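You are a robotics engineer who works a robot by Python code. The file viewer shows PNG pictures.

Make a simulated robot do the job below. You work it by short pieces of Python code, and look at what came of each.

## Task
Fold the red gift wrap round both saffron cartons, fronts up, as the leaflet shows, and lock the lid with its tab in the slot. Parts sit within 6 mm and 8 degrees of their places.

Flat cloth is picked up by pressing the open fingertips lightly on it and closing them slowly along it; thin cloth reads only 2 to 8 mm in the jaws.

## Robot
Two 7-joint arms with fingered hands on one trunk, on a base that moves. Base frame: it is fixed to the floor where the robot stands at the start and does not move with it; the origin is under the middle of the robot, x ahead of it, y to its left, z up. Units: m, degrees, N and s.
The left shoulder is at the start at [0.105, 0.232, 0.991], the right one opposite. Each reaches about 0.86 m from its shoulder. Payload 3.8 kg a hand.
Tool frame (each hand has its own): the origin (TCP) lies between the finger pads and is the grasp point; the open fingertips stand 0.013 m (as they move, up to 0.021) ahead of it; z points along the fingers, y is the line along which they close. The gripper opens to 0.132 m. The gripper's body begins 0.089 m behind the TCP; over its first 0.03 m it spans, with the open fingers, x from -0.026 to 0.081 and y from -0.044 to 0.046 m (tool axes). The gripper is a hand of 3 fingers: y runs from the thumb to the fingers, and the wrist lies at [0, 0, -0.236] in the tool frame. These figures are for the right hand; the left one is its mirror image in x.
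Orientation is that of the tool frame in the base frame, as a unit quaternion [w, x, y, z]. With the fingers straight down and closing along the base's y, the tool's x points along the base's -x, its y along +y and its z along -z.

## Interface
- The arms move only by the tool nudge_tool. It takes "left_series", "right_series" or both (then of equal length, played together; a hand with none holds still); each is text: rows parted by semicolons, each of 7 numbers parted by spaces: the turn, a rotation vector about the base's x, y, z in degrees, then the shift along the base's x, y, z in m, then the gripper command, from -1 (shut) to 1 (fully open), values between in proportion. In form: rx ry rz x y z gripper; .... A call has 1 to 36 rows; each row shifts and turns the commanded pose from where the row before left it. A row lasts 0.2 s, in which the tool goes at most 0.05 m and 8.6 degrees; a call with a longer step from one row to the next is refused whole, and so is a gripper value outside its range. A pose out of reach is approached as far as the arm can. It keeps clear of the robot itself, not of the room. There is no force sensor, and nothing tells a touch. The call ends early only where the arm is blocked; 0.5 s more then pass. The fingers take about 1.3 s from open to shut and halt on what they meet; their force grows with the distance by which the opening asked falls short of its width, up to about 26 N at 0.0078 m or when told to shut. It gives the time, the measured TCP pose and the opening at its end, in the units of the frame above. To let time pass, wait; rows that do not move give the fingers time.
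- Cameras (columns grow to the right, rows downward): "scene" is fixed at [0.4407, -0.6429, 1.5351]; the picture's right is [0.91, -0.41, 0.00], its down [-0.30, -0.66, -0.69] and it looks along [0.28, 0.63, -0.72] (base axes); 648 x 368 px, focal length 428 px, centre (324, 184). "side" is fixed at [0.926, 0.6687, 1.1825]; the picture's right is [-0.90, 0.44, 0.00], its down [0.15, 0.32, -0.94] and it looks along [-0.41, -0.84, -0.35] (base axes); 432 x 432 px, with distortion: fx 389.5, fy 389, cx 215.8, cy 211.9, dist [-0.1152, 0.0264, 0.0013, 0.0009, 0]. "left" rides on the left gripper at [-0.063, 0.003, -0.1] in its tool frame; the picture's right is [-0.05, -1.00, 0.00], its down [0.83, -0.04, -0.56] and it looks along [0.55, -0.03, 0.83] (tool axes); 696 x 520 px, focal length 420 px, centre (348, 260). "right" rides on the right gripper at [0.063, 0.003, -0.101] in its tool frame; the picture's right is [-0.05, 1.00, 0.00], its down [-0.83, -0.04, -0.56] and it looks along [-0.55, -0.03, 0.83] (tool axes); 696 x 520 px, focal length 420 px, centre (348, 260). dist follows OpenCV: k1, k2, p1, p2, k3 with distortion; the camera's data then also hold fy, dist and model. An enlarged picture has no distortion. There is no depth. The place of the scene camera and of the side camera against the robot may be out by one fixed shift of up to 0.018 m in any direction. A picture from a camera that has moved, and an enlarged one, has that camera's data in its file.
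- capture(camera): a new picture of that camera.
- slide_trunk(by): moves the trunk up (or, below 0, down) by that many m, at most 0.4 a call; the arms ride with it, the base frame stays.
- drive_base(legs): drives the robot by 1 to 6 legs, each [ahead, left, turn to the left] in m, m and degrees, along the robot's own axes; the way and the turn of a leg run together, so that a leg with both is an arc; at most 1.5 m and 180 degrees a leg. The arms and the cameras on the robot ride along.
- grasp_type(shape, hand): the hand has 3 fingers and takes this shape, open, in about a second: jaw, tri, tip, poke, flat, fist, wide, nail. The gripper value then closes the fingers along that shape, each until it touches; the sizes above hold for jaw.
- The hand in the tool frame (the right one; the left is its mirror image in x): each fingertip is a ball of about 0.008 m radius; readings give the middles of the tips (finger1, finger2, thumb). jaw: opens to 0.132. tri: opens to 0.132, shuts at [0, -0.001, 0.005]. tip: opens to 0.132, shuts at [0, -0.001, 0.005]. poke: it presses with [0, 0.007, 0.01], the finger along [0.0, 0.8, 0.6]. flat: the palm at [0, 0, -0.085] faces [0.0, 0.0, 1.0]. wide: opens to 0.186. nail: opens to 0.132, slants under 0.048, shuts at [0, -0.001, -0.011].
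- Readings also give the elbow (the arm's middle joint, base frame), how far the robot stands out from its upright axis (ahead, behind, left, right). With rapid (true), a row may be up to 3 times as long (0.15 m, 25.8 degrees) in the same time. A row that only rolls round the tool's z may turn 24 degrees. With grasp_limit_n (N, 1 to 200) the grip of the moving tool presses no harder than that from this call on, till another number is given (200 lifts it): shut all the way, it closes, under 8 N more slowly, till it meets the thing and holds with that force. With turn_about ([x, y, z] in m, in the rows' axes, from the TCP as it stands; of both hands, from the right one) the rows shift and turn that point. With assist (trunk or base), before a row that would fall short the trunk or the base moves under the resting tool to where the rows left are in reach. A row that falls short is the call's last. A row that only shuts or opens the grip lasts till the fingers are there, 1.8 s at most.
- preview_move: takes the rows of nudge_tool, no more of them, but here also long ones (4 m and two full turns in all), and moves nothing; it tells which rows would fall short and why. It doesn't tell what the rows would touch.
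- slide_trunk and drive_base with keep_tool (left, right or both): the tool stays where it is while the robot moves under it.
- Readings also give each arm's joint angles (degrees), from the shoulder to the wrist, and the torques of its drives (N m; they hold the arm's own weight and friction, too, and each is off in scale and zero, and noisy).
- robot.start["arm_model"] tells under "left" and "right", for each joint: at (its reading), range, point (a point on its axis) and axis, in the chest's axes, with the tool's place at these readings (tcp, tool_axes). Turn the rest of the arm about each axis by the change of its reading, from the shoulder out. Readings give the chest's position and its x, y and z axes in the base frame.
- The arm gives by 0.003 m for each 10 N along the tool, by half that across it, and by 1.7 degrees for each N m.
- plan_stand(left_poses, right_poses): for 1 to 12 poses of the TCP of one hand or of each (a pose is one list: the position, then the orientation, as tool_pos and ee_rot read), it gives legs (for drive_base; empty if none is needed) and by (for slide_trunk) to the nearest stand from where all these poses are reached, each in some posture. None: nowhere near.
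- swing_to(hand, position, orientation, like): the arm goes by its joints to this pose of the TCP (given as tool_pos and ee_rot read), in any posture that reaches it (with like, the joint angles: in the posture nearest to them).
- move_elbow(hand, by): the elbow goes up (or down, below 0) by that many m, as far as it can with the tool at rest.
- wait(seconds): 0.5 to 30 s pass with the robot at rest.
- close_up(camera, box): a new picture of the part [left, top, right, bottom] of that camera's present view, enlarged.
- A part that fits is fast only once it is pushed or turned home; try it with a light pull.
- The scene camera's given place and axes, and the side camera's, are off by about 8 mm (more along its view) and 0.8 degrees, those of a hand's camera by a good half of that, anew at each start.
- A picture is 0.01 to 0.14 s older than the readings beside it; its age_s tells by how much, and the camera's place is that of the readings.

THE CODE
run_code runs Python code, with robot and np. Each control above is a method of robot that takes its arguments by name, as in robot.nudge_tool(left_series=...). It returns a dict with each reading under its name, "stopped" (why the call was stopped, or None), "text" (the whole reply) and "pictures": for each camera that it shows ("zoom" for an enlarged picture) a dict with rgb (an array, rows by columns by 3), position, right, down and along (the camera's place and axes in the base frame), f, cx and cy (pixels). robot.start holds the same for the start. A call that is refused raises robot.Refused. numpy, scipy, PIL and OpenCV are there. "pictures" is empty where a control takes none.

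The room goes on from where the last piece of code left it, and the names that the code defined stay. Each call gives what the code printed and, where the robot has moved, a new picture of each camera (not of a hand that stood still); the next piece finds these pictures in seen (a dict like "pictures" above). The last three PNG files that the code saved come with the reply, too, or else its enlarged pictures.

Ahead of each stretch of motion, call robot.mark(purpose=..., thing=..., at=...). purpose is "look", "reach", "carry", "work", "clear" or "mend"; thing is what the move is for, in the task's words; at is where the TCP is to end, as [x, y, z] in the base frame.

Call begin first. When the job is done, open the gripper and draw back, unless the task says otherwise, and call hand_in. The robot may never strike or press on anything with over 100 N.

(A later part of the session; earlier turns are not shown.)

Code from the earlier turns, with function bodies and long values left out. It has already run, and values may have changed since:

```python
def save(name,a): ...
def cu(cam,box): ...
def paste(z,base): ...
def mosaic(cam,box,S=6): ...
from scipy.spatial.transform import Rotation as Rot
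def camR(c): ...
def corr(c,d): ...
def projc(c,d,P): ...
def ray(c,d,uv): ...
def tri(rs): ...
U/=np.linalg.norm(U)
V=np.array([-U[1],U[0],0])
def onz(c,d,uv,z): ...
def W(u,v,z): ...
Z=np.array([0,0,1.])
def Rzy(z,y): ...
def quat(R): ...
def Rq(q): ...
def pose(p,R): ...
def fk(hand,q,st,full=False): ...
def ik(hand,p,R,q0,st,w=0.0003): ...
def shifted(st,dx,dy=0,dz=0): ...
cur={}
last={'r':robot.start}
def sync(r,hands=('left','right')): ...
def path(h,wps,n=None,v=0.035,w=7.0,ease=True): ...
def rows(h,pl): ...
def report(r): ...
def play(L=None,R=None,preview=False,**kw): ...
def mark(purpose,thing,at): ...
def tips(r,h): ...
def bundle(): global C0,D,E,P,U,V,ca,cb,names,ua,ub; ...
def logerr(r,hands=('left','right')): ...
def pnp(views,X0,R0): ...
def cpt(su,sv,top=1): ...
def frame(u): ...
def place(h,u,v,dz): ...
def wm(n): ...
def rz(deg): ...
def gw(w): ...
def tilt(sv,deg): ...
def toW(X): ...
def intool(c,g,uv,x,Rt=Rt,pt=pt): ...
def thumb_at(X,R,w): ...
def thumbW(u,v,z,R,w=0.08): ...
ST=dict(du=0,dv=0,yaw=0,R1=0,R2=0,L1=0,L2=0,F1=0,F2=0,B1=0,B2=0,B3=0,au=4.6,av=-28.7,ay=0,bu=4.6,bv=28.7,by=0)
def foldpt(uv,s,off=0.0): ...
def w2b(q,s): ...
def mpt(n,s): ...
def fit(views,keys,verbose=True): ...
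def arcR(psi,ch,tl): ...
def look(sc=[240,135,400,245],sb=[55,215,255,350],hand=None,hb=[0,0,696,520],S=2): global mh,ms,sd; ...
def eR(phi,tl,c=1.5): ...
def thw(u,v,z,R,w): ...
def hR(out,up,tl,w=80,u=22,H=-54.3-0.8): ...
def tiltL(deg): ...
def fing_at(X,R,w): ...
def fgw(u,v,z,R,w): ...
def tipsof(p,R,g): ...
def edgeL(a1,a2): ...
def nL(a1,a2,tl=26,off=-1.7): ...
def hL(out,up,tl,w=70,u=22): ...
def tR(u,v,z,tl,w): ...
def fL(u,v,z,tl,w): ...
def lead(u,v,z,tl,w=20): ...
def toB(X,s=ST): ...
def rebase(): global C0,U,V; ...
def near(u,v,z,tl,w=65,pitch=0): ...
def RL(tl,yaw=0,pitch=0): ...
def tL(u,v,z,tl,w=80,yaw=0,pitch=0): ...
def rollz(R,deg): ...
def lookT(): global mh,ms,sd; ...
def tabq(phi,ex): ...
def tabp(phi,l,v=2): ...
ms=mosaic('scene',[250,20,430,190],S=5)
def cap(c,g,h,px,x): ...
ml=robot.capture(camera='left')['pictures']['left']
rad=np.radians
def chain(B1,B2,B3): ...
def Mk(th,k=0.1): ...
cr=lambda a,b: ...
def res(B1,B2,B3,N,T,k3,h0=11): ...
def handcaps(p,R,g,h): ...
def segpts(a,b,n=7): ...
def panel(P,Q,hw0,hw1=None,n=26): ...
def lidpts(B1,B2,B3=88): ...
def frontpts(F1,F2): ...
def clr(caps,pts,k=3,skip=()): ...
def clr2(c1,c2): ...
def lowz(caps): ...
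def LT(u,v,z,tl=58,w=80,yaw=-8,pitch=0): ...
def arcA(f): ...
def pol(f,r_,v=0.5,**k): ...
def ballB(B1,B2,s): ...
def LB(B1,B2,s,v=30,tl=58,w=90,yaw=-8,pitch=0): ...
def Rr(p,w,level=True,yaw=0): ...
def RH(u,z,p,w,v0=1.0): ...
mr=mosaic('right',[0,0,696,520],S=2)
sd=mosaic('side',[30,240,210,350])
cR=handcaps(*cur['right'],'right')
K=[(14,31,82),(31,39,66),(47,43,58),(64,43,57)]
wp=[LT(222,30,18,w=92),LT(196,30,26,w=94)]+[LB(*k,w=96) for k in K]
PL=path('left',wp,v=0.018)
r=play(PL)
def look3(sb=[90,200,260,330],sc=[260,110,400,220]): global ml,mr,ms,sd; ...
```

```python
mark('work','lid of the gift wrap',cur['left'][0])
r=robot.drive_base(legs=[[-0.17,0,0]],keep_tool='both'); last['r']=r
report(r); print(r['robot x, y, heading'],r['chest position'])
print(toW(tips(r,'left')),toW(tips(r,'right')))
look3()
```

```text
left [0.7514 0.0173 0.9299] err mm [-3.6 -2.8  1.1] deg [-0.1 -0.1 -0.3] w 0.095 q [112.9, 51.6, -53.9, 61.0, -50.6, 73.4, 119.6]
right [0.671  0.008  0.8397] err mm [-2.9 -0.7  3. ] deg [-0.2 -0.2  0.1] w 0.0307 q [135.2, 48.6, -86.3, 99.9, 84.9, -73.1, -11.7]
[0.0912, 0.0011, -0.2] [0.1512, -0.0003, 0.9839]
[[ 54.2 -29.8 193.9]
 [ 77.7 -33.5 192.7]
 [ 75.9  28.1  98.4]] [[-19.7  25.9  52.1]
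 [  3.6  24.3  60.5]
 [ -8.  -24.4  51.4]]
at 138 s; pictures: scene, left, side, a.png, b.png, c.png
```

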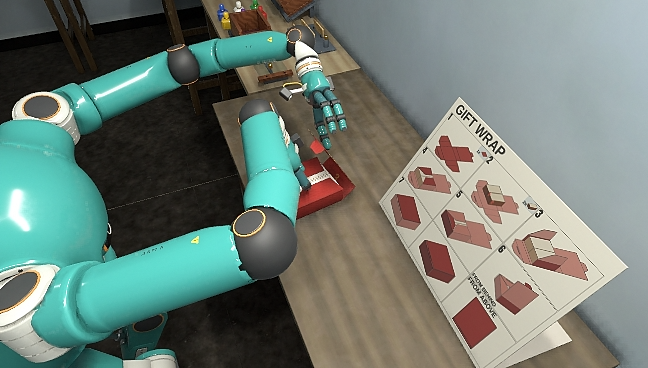

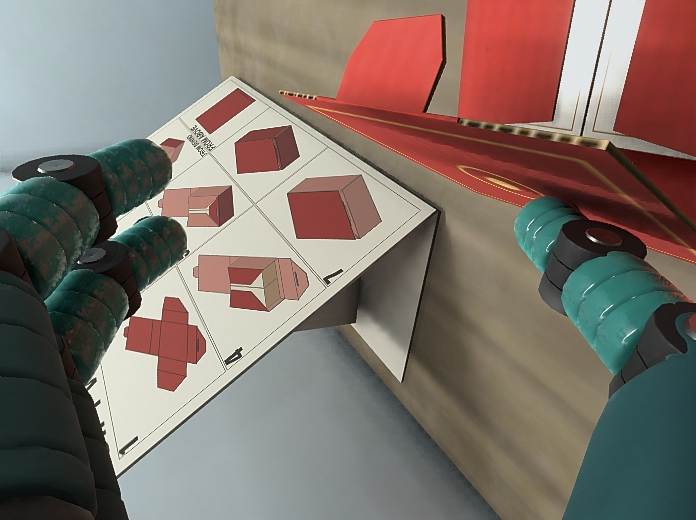

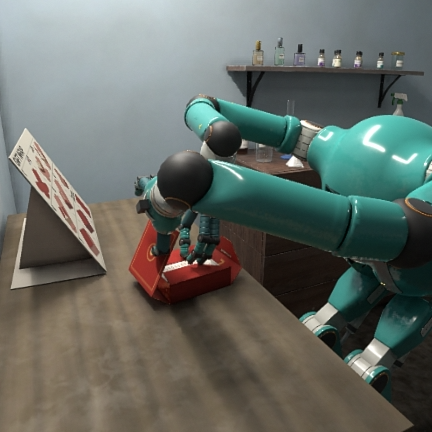

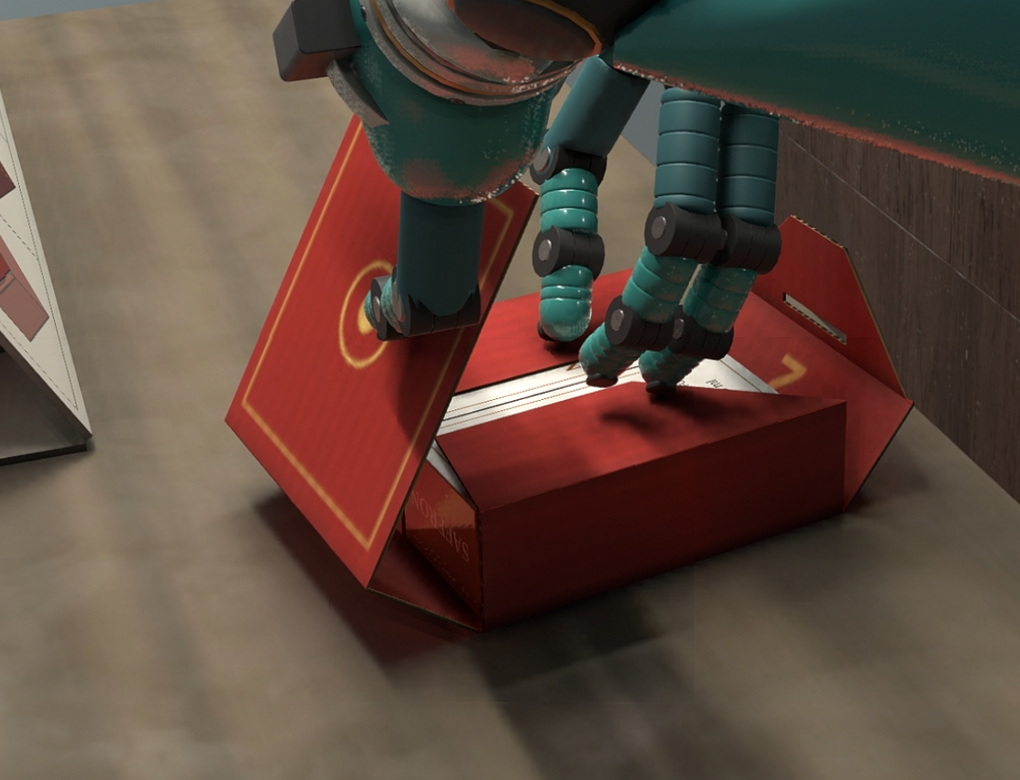

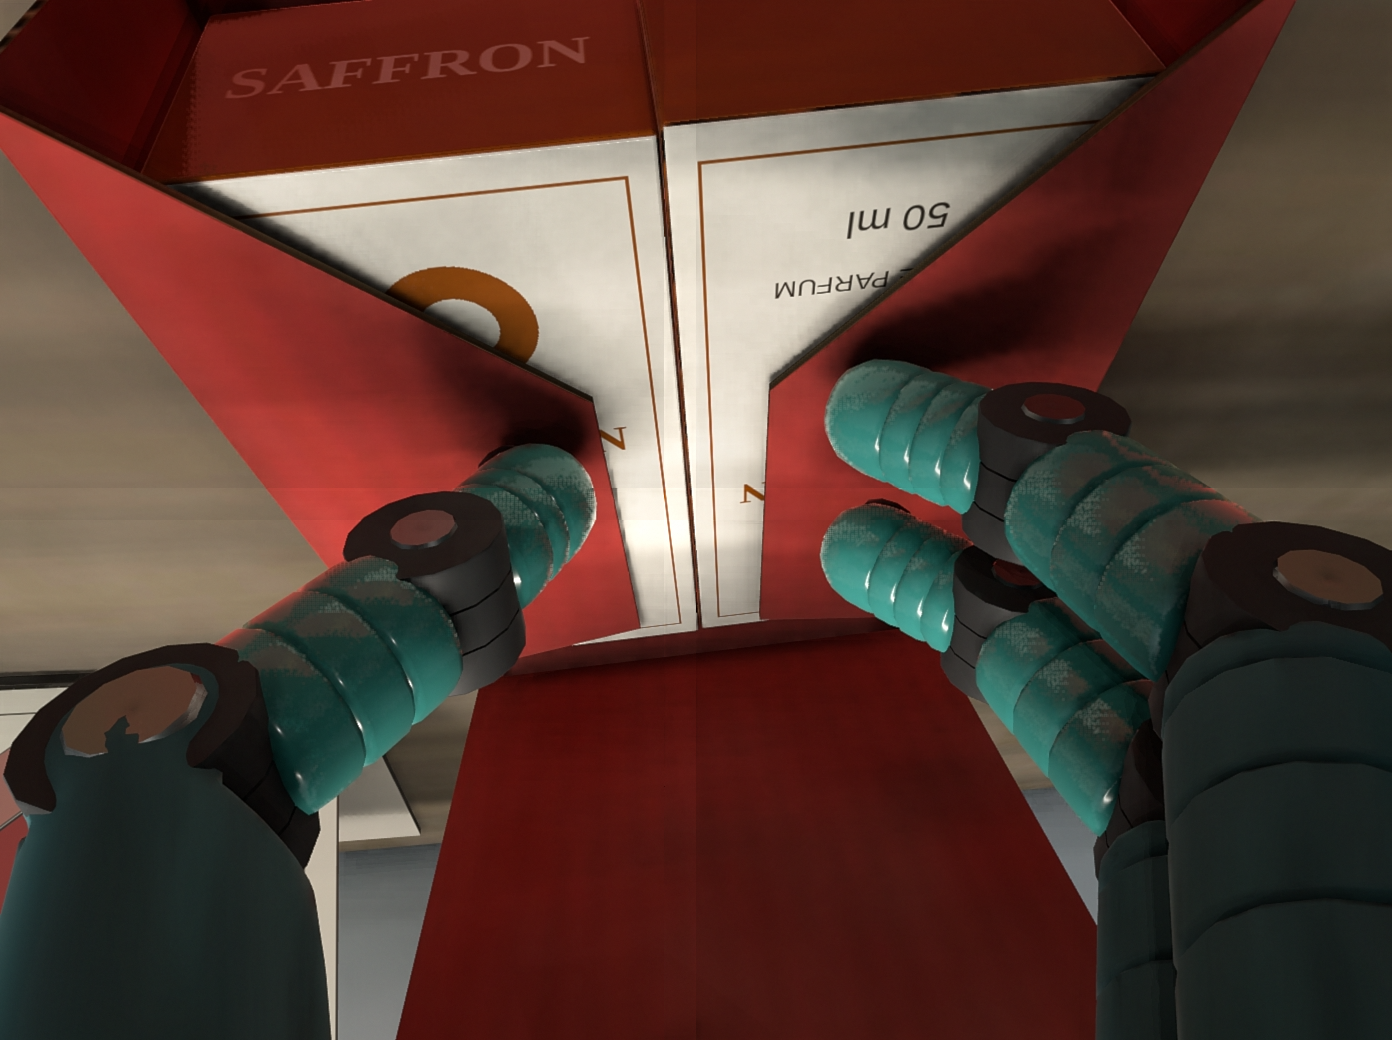

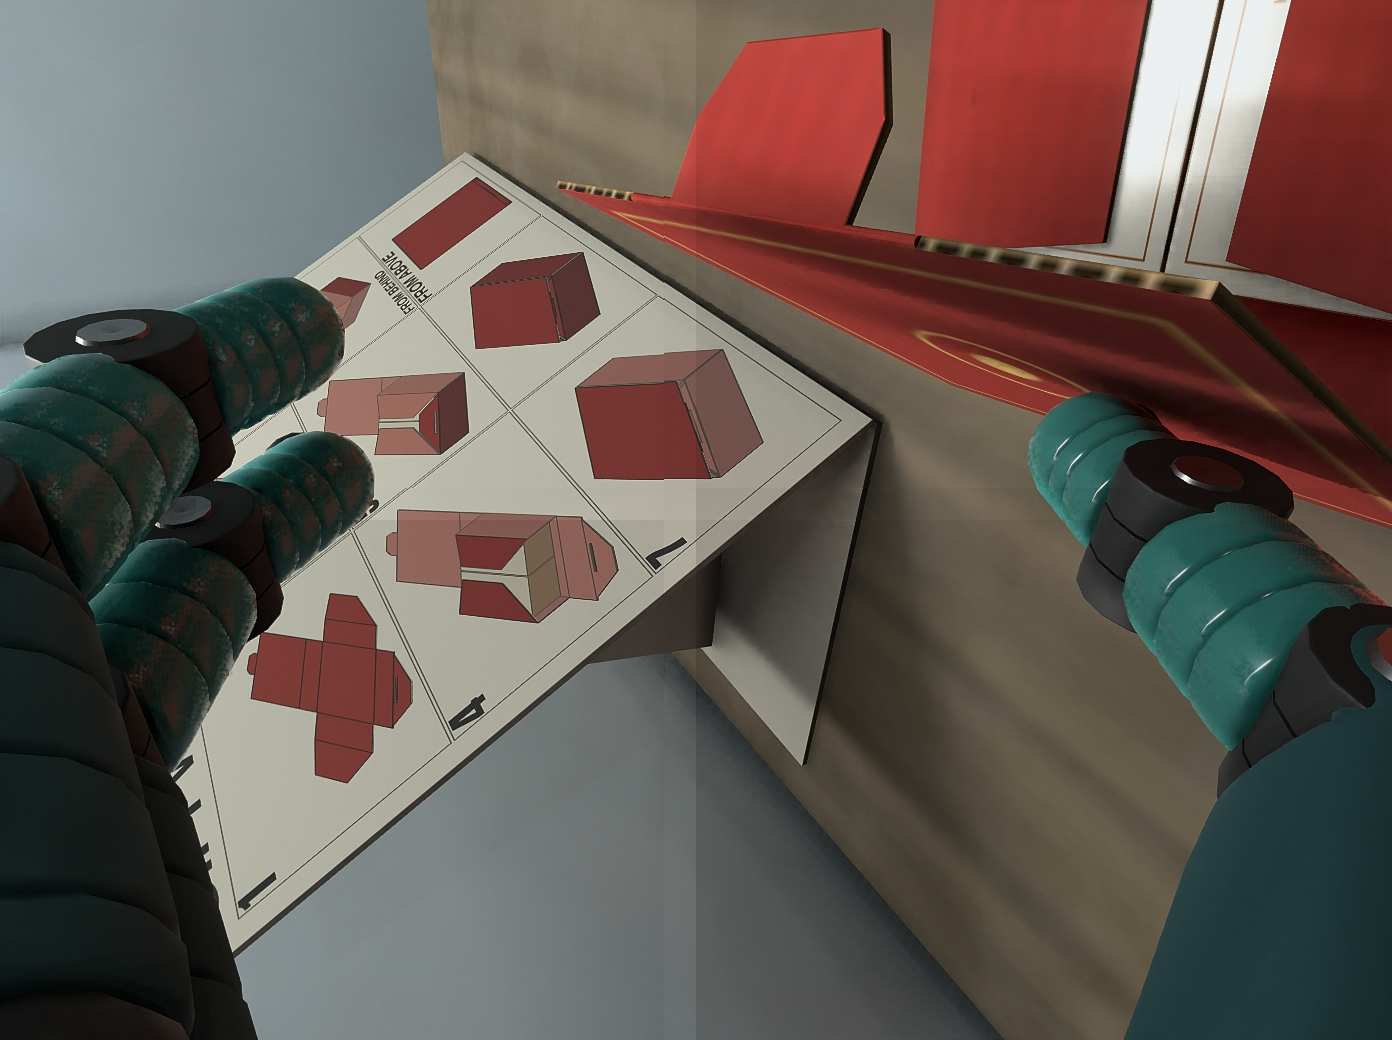

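```python
cur['left'][0]=cur['left'][0]+np.array([-0.0026,-0.0028,0]); cur['right'][0]=cur['right'][0]+np.array([-0.0025,-0.0003,-0.0005])
fit([(ml,3,dict(tRo=(748,43),tLo=(883,29),t1Lo=(885,122),lidLo=(1213,297),lidL=(1219,281),RtBo=(1106,242),LtBo=(1227,261),lidRo=(558,189))),
     (sd,1,dict(BwLo=(368,588),BwRo=(225,420),BL=(481,630),FL=(845,511),FwL=(912,402),LwFo=(846,400),LwBo=(481,509),FtL=(843,248),FtR=(792,216),lidL=(538,196)))],['du','dv','yaw','B1','B2','B3','R1','L1','F1','F2'])
def sofball(b):
    P1,P2,P3,t,e=chain(ST['B1'],ST['B2'],88); d=np.array([b[0]-ST['du'],b[2]])-P2; return round(float(d@e),1),round(float(d@[e[1],-e[0]]),1)
print('s,off',sofball(toW(tips(r,'left'))[2]))
def Rp(p,w):
    """thumb and far finger side by side along v"""
    R=Rot.from_rotvec(-V*rad(p)).as_matrix()@Rzy(-Z,V)
    return rollz(R,-np.degrees(np.arctan2(12,w+17)))
def RP(u,z,p=35,w=70,v0=0): return thw(u,v0-(w/2+9),z,Rp(p,w),w)
print(toW(tipsof(*RP(-104,33))))
cRn=handcaps(*RH(-11,50.5,44,30),'right')
for k in [(84,52,76),(80,56,76),(86,52,76),(86,55,76)]:
    c=handcaps(*LB(*k,v=26,w=80),'left'); L=lidpts(k[0],k[1]); print(k,np.round(ballB(*k)),'R-lid',clr(cRn,L,2),'LR',clr2(c,cRn),'L',clr(c,L,4))
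```

```text
{'du': 0.3, 'dv': 1.7, 'yaw': 0.2, 'B1': 37.6, 'B2': 80.4, 'B3': 89.5, 'R1': 84.4, 'L1': 92.5, 'F1': 51.6, 'F2': 36.6} rms 1.92
{'lidLo': [-5, -2], 'lidL': [-4, 0], 'LtBo': [7, -10]}
{'BwLo': [0, 4], 'BL': [4, 3], 'LwBo': [-1, 4]}
s,off (74.4, 9.3)
[[-123.2   40.3   19. ]
 [-103.7   43.6   32.6]
 [-104.   -43.7   33. ]]
(84, 52, 76) [ 22. 105.] R-lid [(11.1, 'ffp'), (16.9, 'ffk2')] LR [(25.2, 't0', 'ffk1'), (25.2, 'td', 'ffk1')] L [(-0.1, 't0'), (-0.1, 'td'), (5.6, 'tk1'), (7.1, 'tm')]
(80, 56, 76) [ 25. 105.] R-lid [(13.3, 'ffp'), (18.7, 'ffk2')] LR [(27.8, 't0', 'ffk1'), (27.8, 'td', 'ffk1')] L [(0.0, 't0'), (0.0, 'td'), (5.5, 'tk1'), (7.0, 'tm')]
(86, 52, 76) [ 19. 103.] R-lid [(9.3, 'ffp'), (11.7, 'ffk2')] LR [(21.2, 't0', 'ffk1'), (21.2, 'td', 'ffk1')] L [(-0.1, 't0'), (-0.1, 'td'), (5.7, 'tk1'), (7.2, 'tm')]
(86, 55, 76) [ 16. 101.] R-lid [(5.5, 'ffk2'), (7.1, 'ffp')] LR [(17.5, 't0', 'ffk1'), (17.5, 'td', 'ffk1')] L [(-0.1, 't0'), (-0.1, 'td'), (5.7, 'tk1'), (7.2, 'tm')]
at 138 s; pictures: none, as the robot has not moved
```

```python
print(toW(tipsof(*cur['left']))[2],toW(tipsof(*cur['right']))[2])
PL=path('left',[LB(55,64,76,v=27.5,w=92),LB(72,54,76.5,v=27.5,w=86),LB(85,51.5,76.5,v=27.5,w=80)],n=13,v=0.008)
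PR=path('right',[RH(-11,50.5,44,30,v0=0.8)],n=8)
mark('work','back wall and lid of the gift wrap',PL[-1][0])
r=play(PL,PR)
print(toW(tips(r,'left')),toW(tips(r,'right')))
look3()
```

```text
[75.9 27.3 97.7] [ -7.5 -23.2  48.8]
left [0.6984 0.0173 0.93  ] err mm [-0.1  1.2  1.6] deg [-0.  -0.2 -0.2] w 0.0823 q [108.6, 60.0, -53.0, 80.7, -50.8, 65.6, 128.0]
right [0.6671 0.0063 0.8428] err mm [ 0.5 -1.   4. ] deg [-0.1 -0.3 -0.1] w 0.031 q [134.0, 52.7, -90.4, 119.8, 53.5, -71.7, 15.7]
[[  2.7 -20.3 186.1]
 [ 26.3 -25.9 186.6]
 [ 22.4  32.7 102. ]] [[-19.6  23.3  54.4]
 [ -1.6  21.   71.2]
 [-10.6 -24.2  54.6]]
at 141 s; pictures: scene, right, left, side, a.png, b.png, c.png
```

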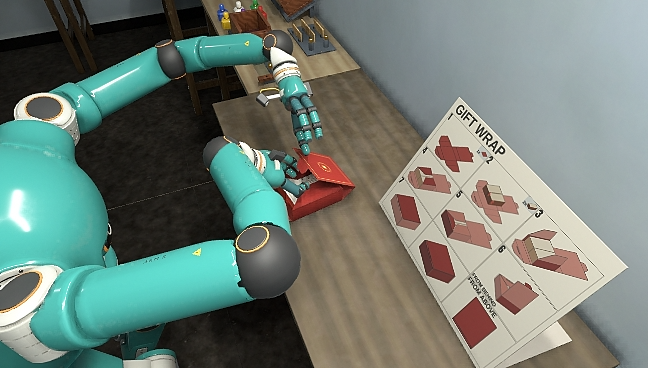

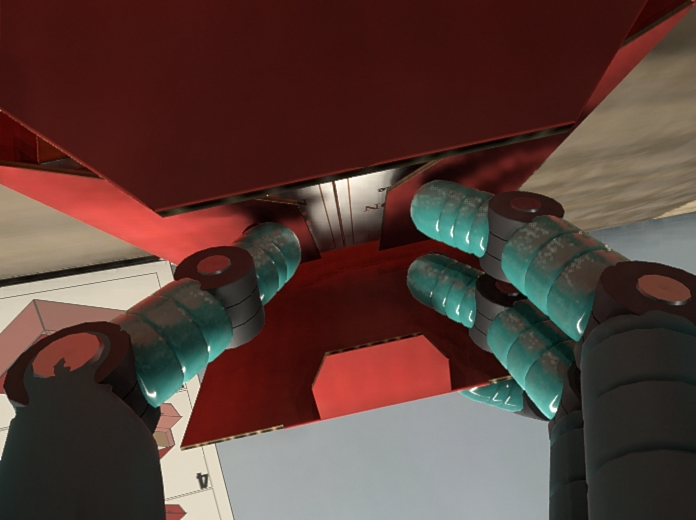

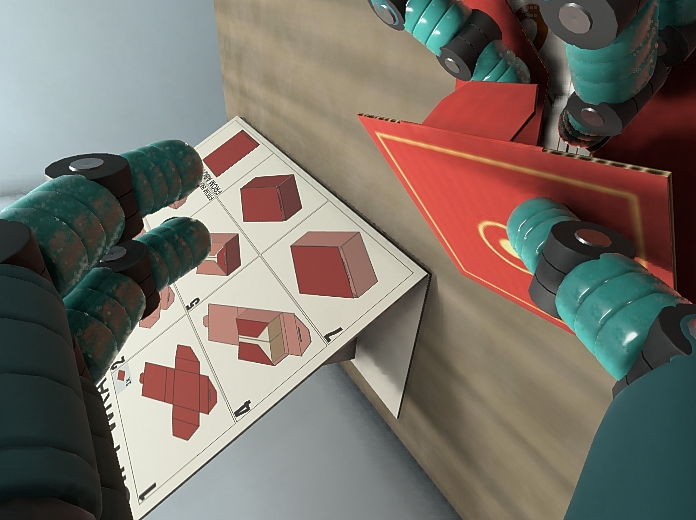

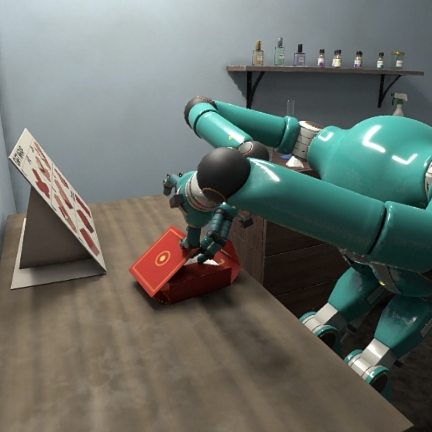

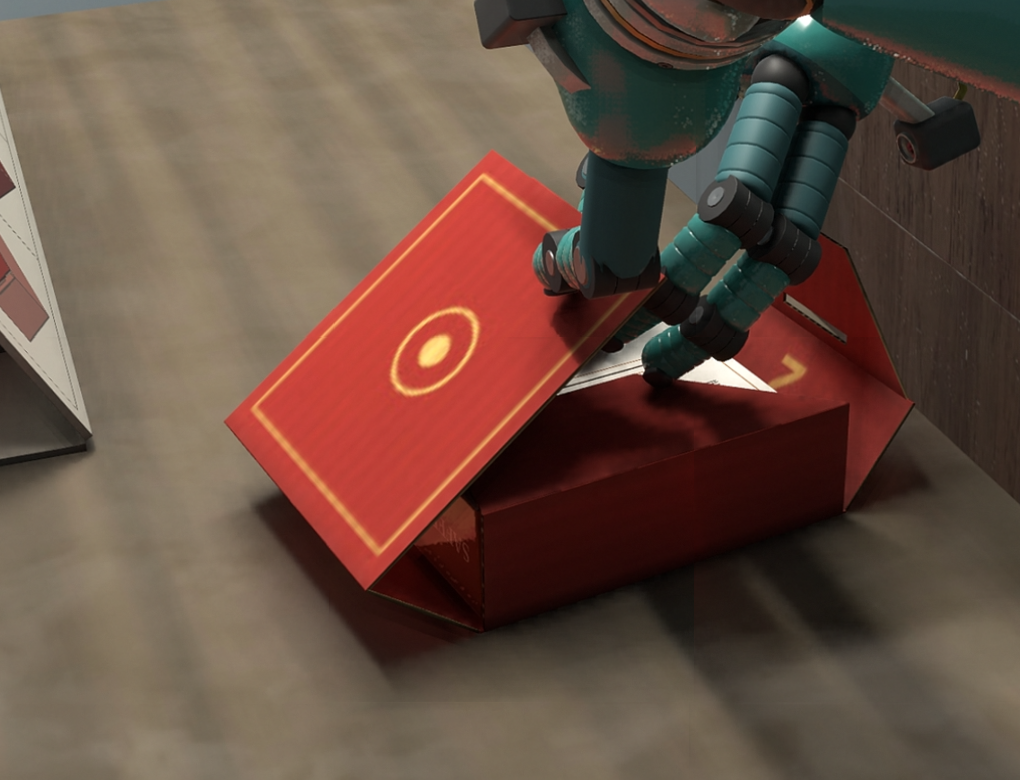

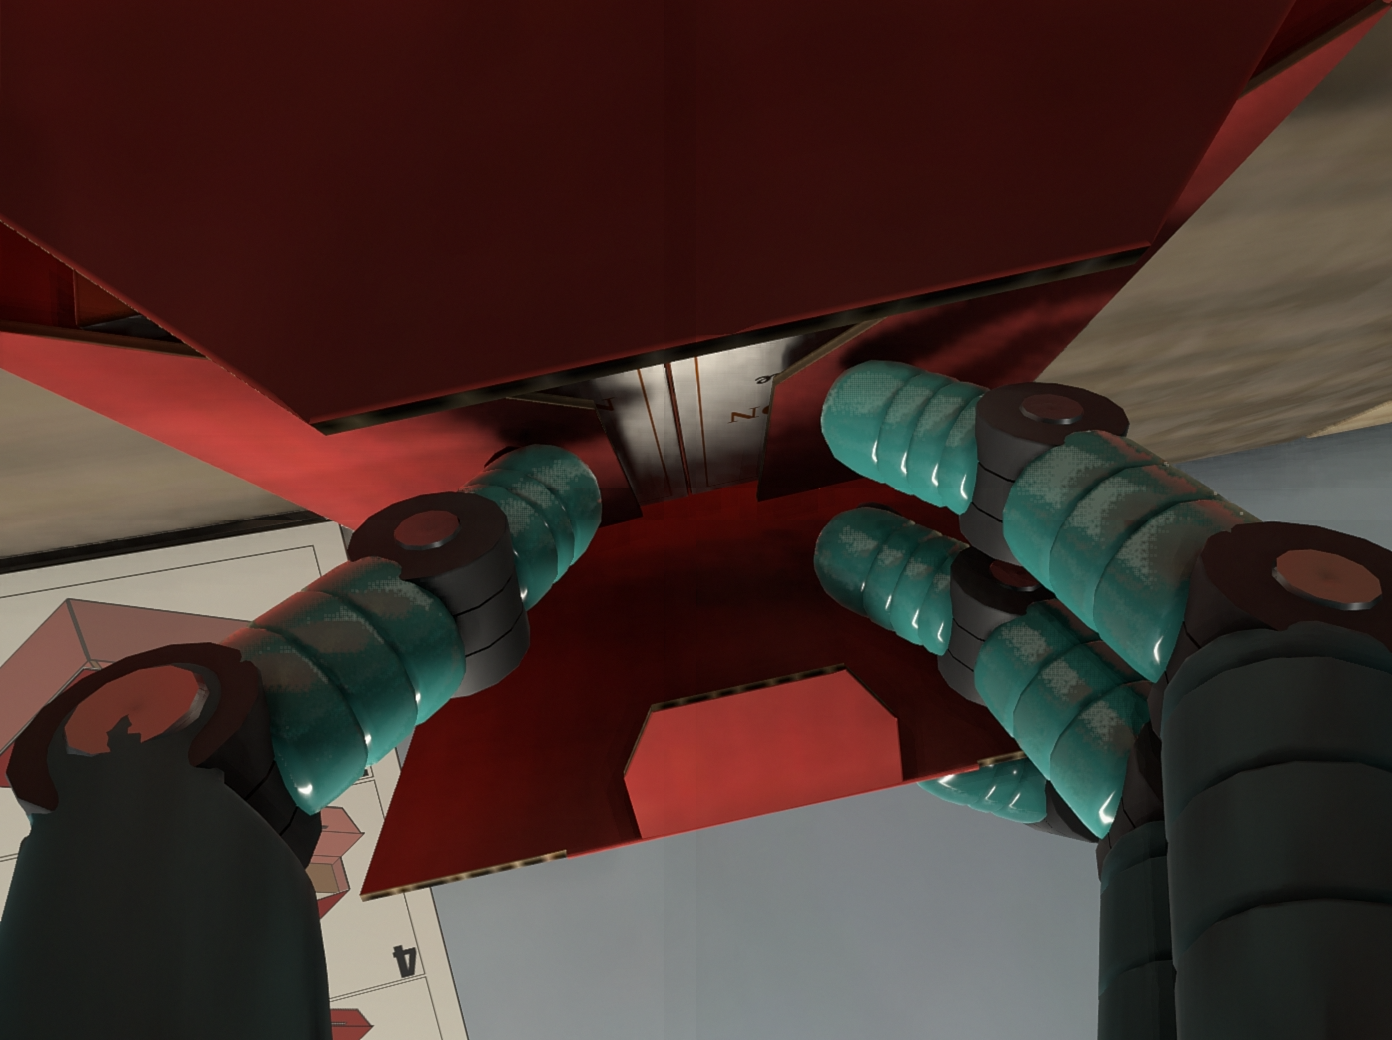

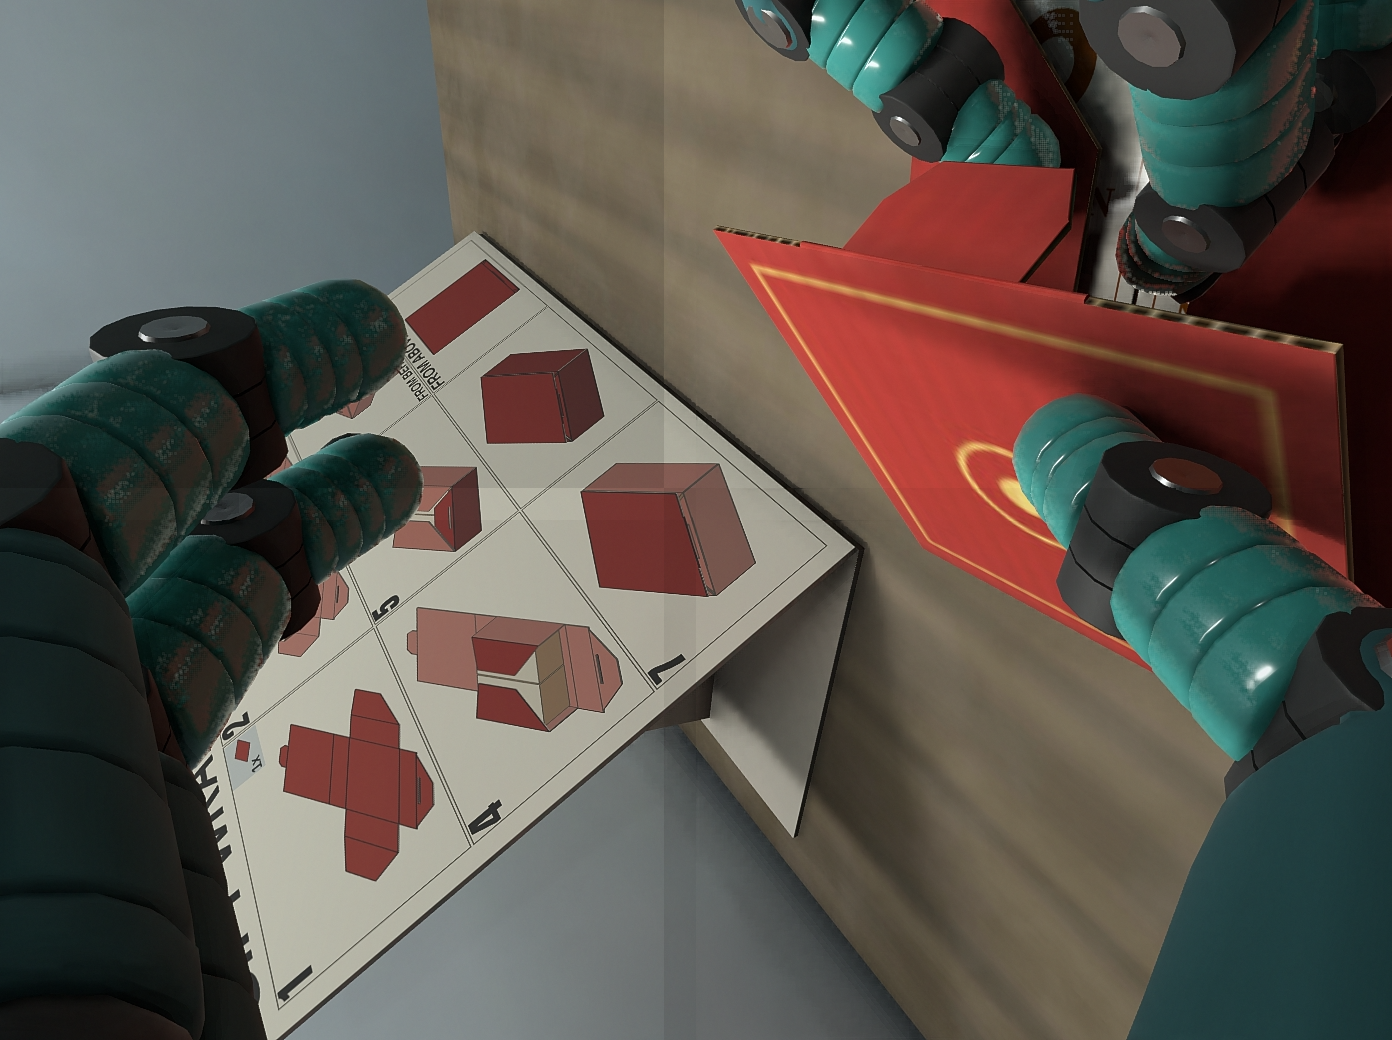

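```python
ST.update(B1=38,B2=105)
fit([(ml,3,dict(tRo=(936,162),tLo=(1072,169),lidLo=(1338,353),lidRo=(716,231),BwRo=(922,549))),
     (mr,2,dict(tRo=(653,712),tLo=(846,669),lidRo=(362,899),FtR=(329,434),FtL=(1146,262),RtFo=(598,409),LtFo=(774,380))),
     (sd,1,dict(BwLo=(368,589),BwRo=(225,421),BL=(482,630),FL=(846,511),FwL=(913,403),LwFo=(849,404),LwBo=(483,511),FtL=(843,248),lidRo=(494,151),lidLo=(665,277)))],['du','dv','yaw','B1','B2','B3','R1','L1','R2','L2','F1','F2'])
print('s,off',sofball(toW(tips(r,'left'))[2]),toW(mpt('RtFo',ST)),toW(mpt('LtFo',ST)))
def RS(el,t,yaw=0):
    """left hand straddling: y up the slope (elevation el) toward the robot; t = lean to the left"""
    y=-U*np.cos(rad(el))+Z*np.sin(rad(el)); n=U*np.sin(rad(el))+Z*np.cos(rad(el))
    return rz(yaw)@Rzy(-n*np.cos(rad(t))-V*np.sin(rad(t)),y)
st=last['r']; qL=np.array(st['left_joint angles']); qR=np.array(st['right_joint angles']); print(qL)
for t in (40,50,60,70):
  for el,(u,z),w in ((45,(108,24),100),(50,(75,37),72),(34,(75,37),72),(15,(75,35),70)):
    ps=thw(u,20,z,RS(el,t),w); q,e,ea=ik('left',ps[0],ps[1],qL,st); J=fk('left',q,st,True)[2]
    print(t,el,np.round(q),round(e*1000,1),round(ea,1),'elbow',np.round(J[3],2),'wrist',np.round(J[5],2),lowz(handcaps(*ps,'left'))[0])
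```

```text
{'du': -0.3, 'dv': 0.6, 'yaw': -0.1, 'B1': 36.7, 'B2': 107.2, 'B3': 89.5, 'R1': 86.8, 'L1': 87.8, 'R2': 93.3, 'L2': 91.0, 'F1': 47.9, 'F2': 42.3} rms 2.02
{'tRo': [7, 0], 'lidLo': [-13, -6], 'lidRo': [-2, -4]}
{'lidRo': [3, 6], 'LtFo': [-8, 1]}
{'BwLo': [-3, 2], 'FwL': [4, 2], 'LwBo': [0, 5], 'FtL': [3, 4]}
s,off (108.3, 12.8) [[-13.9 -11.8  42.5]] [[-13.9  12.3  43.6]]
[108.6  60.  -53.   80.7 -50.8  65.6 128. ]
40 45 [122.  30. -85.  11. -27. 104.  41.] 6.2 7.9 elbow [0.52 0.22 0.99] wrist [0.82 0.21 0.98] (15.9, 't0')
40 50 [121.  30. -84.  11. -26. 108.  45.] 4.9 6.1 elbow [0.52 0.22 0.98] wrist [0.82 0.21 0.98] (28.9, 't0')
40 34 [114.  39. -55.  39. -56.  98.  49.] 0.0 0.0 elbow [0.52 0.29 0.97] wrist [0.8 0.2 1. ] (28.9, 't0')
40 15 [108.  51. -55.  69. -64.  80.  51.] 0.0 0.0 elbow [0.5  0.36 0.96] wrist [0.74 0.19 1.01] (26.8, 't0')
50 45 [119.  31. -77.  11. -27. 103.  41.] 2.1 2.7 elbow [0.52 0.23 0.97] wrist [0.82 0.23 0.96] (15.9, 't0')
50 50 [117.  30. -59.  11. -42. 108.  47.] 0.3 0.4 elbow [0.52 0.23 0.97] wrist [0.82 0.23 0.95] (28.9, 't0')
50 34 [106.  45. -49.  51. -53.  89.  52.] 0.0 0.0 elbow [0.51 0.33 0.94] wrist [0.78 0.22 0.97] (28.9, 't0')
50 15 [100.  53. -48.  73. -61.  73.  49.] 0.0 0.0 elbow [0.48 0.38 0.93] wrist [0.73 0.22 0.98] (26.8, 't0')
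60 45 [106.  39. -45.  33. -47.  93.  51.] 0.0 0.0 elbow [0.51 0.3  0.93] wrist [0.81 0.25 0.93] (15.9, 't0')
60 50 [102.  42. -44.  43. -45.  91.  59.] 0.0 0.0 elbow [0.51 0.32 0.92] wrist [0.8  0.25 0.93] (28.9, 't0')
60 34 [ 97.  48. -42.  61. -50.  80.  53.] 0.0 0.0 elbow [0.49 0.36 0.91] wrist [0.76 0.25 0.94] (28.9, 't0')
60 15 [ 92.  54. -42.  76. -58.  68.  45.] 0.0 0.0 elbow [0.47 0.39 0.9 ] wrist [0.72 0.24 0.94] (24.5, 'cam')
70 45 [ 96.  44. -39.  50. -45.  81.  55.] 0.0 0.0 elbow [0.49 0.34 0.89] wrist [0.78 0.27 0.9 ] (15.9, 't0')
70 50 [ 93.  46. -37.  57. -44.  79.  62.] 0.0 0.0 elbow [0.48 0.36 0.88] wrist [0.76 0.26 0.91] (24.2, 'tk2')
70 34 [ 89.  49. -36.  68. -49.  72.  53.] 0.0 0.0 elbow [0.47 0.38 0.87] wrist [0.74 0.26 0.91] (22.2, 'cam')
70 15 [ 84.  52. -34.  78. -55.  63.  41.] 0.0 0.0 elbow [0.45 0.4  0.86] wrist [0.71 0.26 0.91] (2.2, 'cam')
at 141 s; pictures: none, as the robot has not moved
```

```python
from scipy.spatial.transform import Slerp
LO=np.array([0.3,-1.2])
def lidpt(B1,lam,s,off):
    P2=chain(B1,0,0)[1]; return P2+s*np.array([-np.cos(rad(lam)),np.sin(rad(lam))])+off*np.array([np.sin(rad(lam)),np.cos(rad(lam))])
def wallpt(B1,h,off=8.85): return np.array([66.1+h*np.cos(rad(B1))+off*np.sin(rad(B1)),0.55+h*np.sin(rad(B1))-off*np.cos(rad(B1))])
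def STR(T,F,t=61,v=24,yaw=0):
    d=np.array(F,float)-T; a=12*np.sin(rad(t)); L=np.sqrt(d@d-a*a); el=np.degrees(np.arctan2(d[1],-d[0])+np.arctan2(a,L)); w=L-17.3
    return thw(T[0]+LO[0],v,T[1]+LO[1],RS(el,t,yaw),w)
def nailpts(p,R,g,h):
    w=(g+1)*66; sl=rad(np.interp(w,[0,36,80,132],[38,23,9,-5])); out={}
    for nm,x,sg in (('t',0,-1),('fn',12 if h=='right' else -12,1),('ff',-12 if h=='right' else 12,1)):
        yy=sg*(w/2+8.5+6.9*np.cos(sl)-7.6*np.sin(sl)); zz=4.5+7.6*np.cos(sl)+6.9*np.sin(sl)
        out[nm]=toW([p+R@np.array([x+dx,yy,zz])/1000 for dx in (-7.8,7.8)])
    return out
def lidgap(ps,B1,lam):
    P2=chain(B1,0,0)[1]; n=np.array([np.sin(rad(lam)),np.cos(rad(lam))]); e=np.array([-np.cos(rad(lam)),np.sin(rad(lam))]); o={}
    tp=dict(zip(('ff','fn','t'),toW(tipsof(*ps))))
    for k,q in nailpts(*ps,'left').items():
        q=q[:,[0,2]]-LO-P2; b=tp[k][[0,2]]-LO-P2; o[k]=(round(float(b@e)),round(float(min((q@n).min(),b@n-8.2)-0.55),1))
    return o
print('now',lidgap(cur['left'],36.7,36.1))
H1=STR(lidpt(35,38,42,10.8),lidpt(35,38,102,12))
sl=Slerp([0,1],Rot.from_matrix([cur['left'][1],H1[1]]))
Hs=[]
for a,s,off,w,v in ((0.35,88,12.5,66,26.5),(0.7,62,11.8,50,25)):
    T=lidpt(36,37,s,off); Hs.append(thw(T[0]+LO[0],v,T[1]+LO[1],sl(a).as_matrix(),w))
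Hs+=[H1,STR(lidpt(36,38,0,13),lidpt(36,38,99,12)),STR(np.array([116,27.]),lidpt(36,38,98,12)),STR(np.array([109,18.5]),lidpt(36,38.5,96,12))]
cR=handcaps(*cur['right'],'right')
for ps in Hs:
    c=handcaps(*ps,'left'); print(round((ps[2]+1)*66),lidgap(ps,36,37.5),clr(c,lidpts(36,106.5),3),clr2(c,cR)[0],lowz(c)[0])
H2=[STR(wallpt(B1,h),lidpt(B1,lam,s,12)) for B1,h,lam,s in ((48,43,40,93),(62,41,42,88),(76,39,43.5,83),(89,37,44,79))]
for ps,(B1,lam) in zip(H2,((48,40),(62,42),(76,43.5),(89,44))):
    c=handcaps(*ps,'left'); L=lidpts(B1,180-lam-B1); print(round((ps[2]+1)*66),lidgap(ps,B1,lam),clr(c,L,4),clr2(c,cR)[0],lowz(c)[0],'R-lid',clr(cR,L,1))
PL=path('left',Hs,v=0.015,w=6); print(len(PL))
sv=cur['left']; cur['left']=list(PL[-1]); PL2=path('left',H2,v=0.007); cur['left']=sv; print(len(PL2))
print(robot.preview_move(left_series=rows('left',(PL+PL2)[:36]))['text'])
```

```text
now {'t': (111, 1.7), 'fn': (175, 60.6), 'ff': (156, 74.6)}
66 {'t': (88, -1.0), 'fn': (160, 35.7), 'ff': (145, 53.1)} [(2.4, 't0'), (2.4, 'td'), (6.9, 'tk1')] (31.7, 't0', 'ff0') (81.1, 't0')
50 {'t': (62, -1.3), 'fn': (128, 15.1), 'ff': (119, 34.8)} [(1.7, 't0'), (1.7, 'td'), (6.0, 'tk1')] (34.0, 'fn0', 'ffk1') (59.5, 'tk2')
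42 {'t': (41, -1.6), 'fn': (101, 1.7), 'ff': (96, 22.2)} [(1.5, 't0'), (1.5, 'td'), (3.1, 'fn0')] (29.0, 'fn0', 'ffd') (43.3, 'tk2')
81 {'t': (0, 0.9), 'fn': (98, 2.0), 'ff': (96, 22.9)} [(3.3, 'fn0'), (3.3, 'fnd'), (3.5, 't0')] (29.7, 'fn0', 'ff0') (28.3, 't0')
91 {'t': (-10, -4.5), 'fn': (97, 2.5), 'ff': (94, 23.2)} [(3.2, 'fn0'), (3.2, 'fnd'), (4.4, 't0')] (29.9, 'fn0', 'ff0') (17.7, 't0')
89 {'t': (-10, -15.9), 'fn': (95, 4.2), 'ff': (90, 24.5)} [(2.8, 't0'), (2.8, 'td'), (4.0, 'fn0')] (31.2, 'fn0', 'ff0') (9.2, 't0')
85 {'t': (-9, -15.4), 'fn': (93, 2.2), 'ff': (87, 22.6)} [(1.0, 't0'), (1.0, 'td'), (2.5, 'fn0'), (2.5, 'fnd')] (33.5, 'fn0', 'ffk1') (17.3, 't0') R-lid [(9.7, 'ffk1')]
81 {'t': (-9, -14.8), 'fn': (88, 2.3), 'ff': (82, 22.6)} [(0.6, 't0'), (0.6, 'td'), (2.5, 'fn0'), (2.5, 'fnd')] (32.9, 'fn0', 'ffk1') (22.8, 'tk2') R-lid [(16.6, 'ffm')]
77 {'t': (-11, -13.9), 'fn': (83, 2.1), 'ff': (77, 22.5)} [(0.8, 't0'), (0.8, 'td'), (2.5, 'fn0'), (2.5, 'fnd')] (29.6, 'fn0', 'ffk1') (24.6, 'tk2') R-lid [(14.6, 'ffp')]
74 {'t': (-12, -12.7), 'fn': (79, 2.1), 'ff': (73, 22.3)} [(0.2, 't0'), (0.2, 'td'), (2.5, 'fn0'), (2.5, 'fnd')] (23.4, 'fn0', 'ffk1') (24.7, 'tk2') R-lid [(8.5, 'ffp')]
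15
7
left hand would fall short: row 14 (row 14: the arm is stretched; short by 0.003 m and 4.0 degrees; another posture of the arm reaches the last pose; with assist the robot looks for a place from which the rows are in reach)
left fingertips at the last pose, as now bent (base frame): [[0.693, 0.039, 0.891], [0.712, 0.03, 0.903], [0.757, 0.042, 0.811]]
at 141 s; pictures: scene, side
```

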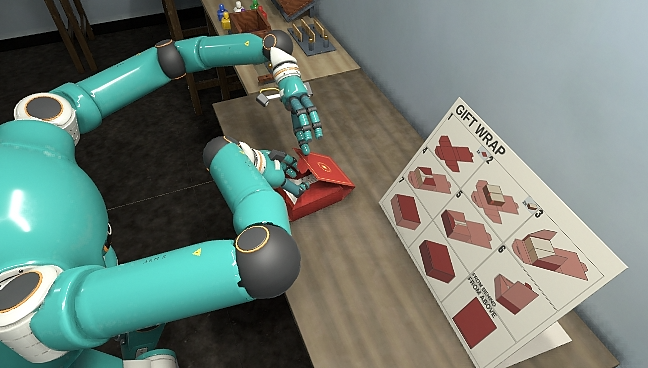

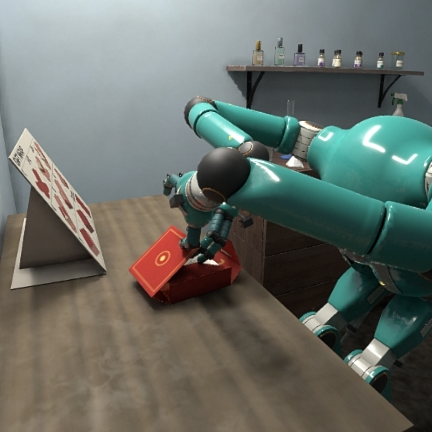

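```python
print('now R-lid',clr(cR,lidpts(36.7,107.2),2))
Hs=Hs[:2]+[STR(lidpt(35,38,42,11.2),lidpt(35,38.5,102,12),t=63),STR(lidpt(36,39,0,12.5),lidpt(36,39.5,99,11.5),t=66),STR(np.array([116,27.]),lidpt(36,40,98,11.5),t=68),STR(np.array([109.5,19]),lidpt(36,40.5,96,11.5),t=68)]
KK=((48,43,42.5,93,68),(62,41,43.5,88,67),(76,39,44,83,65),(89,37,44.5,79,63))
H2=[STR(wallpt(B1,h),lidpt(B1,lam,s,11.5),t=t) for B1,h,lam,s,t in KK]
for ps in Hs:
    c=handcaps(*ps,'left'); print(round((ps[2]+1)*66),lidgap(ps,36,39),clr(c,lidpts(36,105),3),clr2(c,cR)[0],lowz(c))
for ps,(B1,h,lam,s,t) in zip(H2,KK):
    c=handcaps(*ps,'left'); L=lidpts(B1,180-lam-B1); print(round((ps[2]+1)*66),lidgap(ps,B1,lam),clr(c,L,5),clr2(c,cR)[0],lowz(c)[0],'R-lid',clr(cR,L,1))
PL=path('left',Hs,v=0.013,w=5.5); print(len(PL))
sv=cur['left']; cur['left']=list(PL[-1]); PL2=path('left',H2,v=0.006); cur['left']=sv; print(len(PL2))
print(robot.preview_move(left_series=rows('left',(PL+PL2)[:36]))['text'])
for ps in PL: print(round((ps[2]+1)*66),lidgap(ps,36,38),toW(tipsof(*ps))[2])
```

```text
now R-lid [(3.1, 'ffk1'), (4.6, 'ffm')]
66 {'t': (89, -3.3), 'fn': (161, 31.5), 'ff': (147, 49.3)} [(0.1, 't0'), (0.1, 'td'), (4.7, 'tk1')] (31.7, 't0', 'ff0') [(81.1, 't0'), (81.1, 'td')]
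50 {'t': (63, -2.9), 'fn': (129, 11.6), 'ff': (120, 31.5)} [(0.1, 't0'), (0.1, 'td'), (4.5, 'tk1')] (34.0, 'fn0', 'ffk1') [(59.5, 'tk2'), (61.5, 'tp')]
42 {'t': (42, -2.0), 'fn': (101, -0.1), 'ff': (97, 20.9)} [(0.9, 't0'), (0.9, 'td'), (1.3, 'fn0')] (29.7, 'fn0', 'ffd') [(42.2, 'tk2'), (44.2, 'tp')]
81 {'t': (0, 0.8), 'fn': (98, 1.9), 'ff': (96, 23.7)} [(2.8, 'fn0'), (2.8, 'fnd'), (3.0, 't0')] (31.6, 'fn0', 'ff0') [(27.8, 't0'), (27.8, 'td')]
90 {'t': (-10, -3.7), 'fn': (97, 3.4), 'ff': (94, 25.3)} [(3.8, 'fn0'), (3.8, 'fnd'), (4.4, 't0')] (32.6, 'fn0', 'ff0') [(17.7, 't0'), (17.7, 'td')]
89 {'t': (-10, -14.4), 'fn': (95, 4.9), 'ff': (90, 26.5)} [(2.6, 't0'), (2.6, 'td'), (4.5, 'fn0')] (33.9, 'fn0', 'ff0') [(9.4, 'tk1'), (9.6, 'tk2')]
85 {'t': (-9, -14.5), 'fn': (93, 2.3), 'ff': (87, 23.8)} [(1.0, 't0'), (1.0, 'td'), (2.1, 'fn0'), (2.1, 'fnd'), (3.7, 'tk1')] (36.9, 'fn0', 'ffk1') (14.9, 'tk2') R-lid [(13.8, 'ffk1')]
81 {'t': (-9, -14.1), 'fn': (88, 2.2), 'ff': (82, 23.6)} [(0.6, 't0'), (0.6, 'td'), (2.1, 'fn0'), (2.1, 'fnd'), (5.4, 'tk1')] (34.7, 'fn0', 'ffk1') (19.5, 'tk2') R-lid [(18.5, 'ffm')]
77 {'t': (-11, -13.5), 'fn': (83, 1.9), 'ff': (77, 23.0)} [(0.8, 't0'), (0.8, 'td'), (2.0, 'fn0'), (2.0, 'fnd'), (7.3, 'tk1')] (29.8, 'fn0', 'ffk1') (22.6, 'tk2') R-lid [(15.1, 'ffp')]
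74 {'t': (-12, -12.5), 'fn': (79, 1.7), 'ff': (73, 22.3)} [(0.2, 't0'), (0.2, 'td'), (2.0, 'fn0'), (2.0, 'fnd'), (8.5, 'tk1')] (23.6, 'fn0', 'ffk1') (23.7, 'tk2') R-lid [(8.8, 'ffp')]
15
8
every row is in reach
left fingertips at the last pose, as now bent (base frame): [[0.694, 0.039, 0.891], [0.712, 0.03, 0.903], [0.757, 0.042, 0.811]]
79 {'t': (111, -1.9), 'fn': (177, 53.5), 'ff': (158, 68.3)} [ 22.8  27.3 103.1]
76 {'t': (106, -1.8), 'fn': (174, 49.1), 'ff': (156, 64.6)} [ 26.7  27.2 100.1]
72 {'t': (98, -1.8), 'fn': (169, 42.6), 'ff': (152, 59.1)} [32.6 26.9 95.5]
67 {'t': (91, -1.8), 'fn': (162, 36.2), 'ff': (147, 53.5)} [38.7 26.5 90.7]
62 {'t': (83, -1.8), 'fn': (154, 29.6), 'ff': (141, 47.7)} [44.9 26.  85.8]
57 {'t': (74, -1.9), 'fn': (144, 23.2), 'ff': (132, 42.0)} [51.4 25.6 80.5]
52 {'t': (66, -1.9), 'fn': (133, 16.7), 'ff': (123, 36.1)} [58.  25.1 75.3]
48 {'t': (58, -1.9), 'fn': (123, 11.0), 'ff': (115, 30.9)} [64.3 24.8 70.2]
45 {'t': (50, -2.0), 'fn': (112, 5.9), 'ff': (106, 26.4)} [70.5 24.8 65. ]
42 {'t': (42, -1.4), 'fn': (101, 1.9), 'ff': (97, 22.8)} [77.2 24.  60.5]
60 {'t': (22, -0.7), 'fn': (100, 3.2), 'ff': (96, 24.7)} [92.8 24.1 49. ]
79 {'t': (2, 0.8), 'fn': (98, 4.0), 'ff': (95, 25.7)} [109.2  24.   37.5]
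90 {'t': (-11, -6.6), 'fn': (96, 5.5), 'ff': (92, 27.3)} [115.   24.   23.7]
90 {'t': (-11, -12.7), 'fn': (95, 6.3), 'ff': (89, 27.9)} [111.4  24.   19. ]
89 {'t': (-10, -14.6), 'fn': (95, 6.6), 'ff': (89, 28.1)} [109.6  24.   18. ]
at 141 s; pictures: scene, side
```

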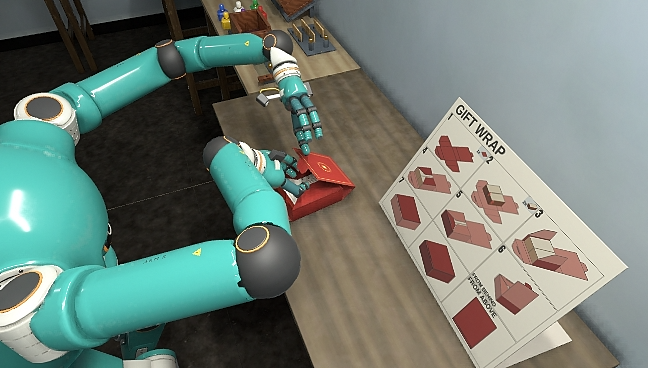

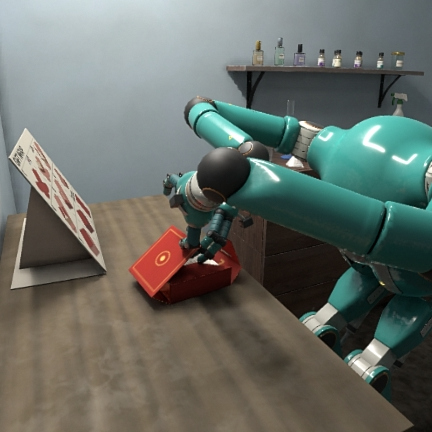

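```python
PL=path('left',Hs[:3],n=11,v=0.013,w=5.5)
mark('work','back wall and lid of the gift wrap',H2[-1][0])
r=play(PL)
print(toW(tips(r,'left')),toW(tipsof(*cur['left'])))
look3()
```

```text
left [0.7368 0.0434 0.8672] err mm [-0.8  0.9  2.2] deg [-0.  -0.1 -0.4] w 0.0418 q [102.9, 42.0, -42.1, 41.2, -44.7, 91.1, 58.8]
right [0.667  0.0063 0.8429] err mm [ 0.4 -1.   4.1] deg [-0.2 -0.3  0. ] w 0.0287 q [134.0, 52.6, -90.4, 119.8, 53.5, -71.7, 15.7]
[[ 30.6  29.8 100.4]
 [ 46.5  19.3 114.6]
 [ 78.   25.   61.4]] [[ 47.9  18.1 111.6]
 [ 31.5  29.   97.9]
 [ 77.4  24.   60.4]]
at 144 s; pictures: scene, left, side, a.png, b.png, c.png
```

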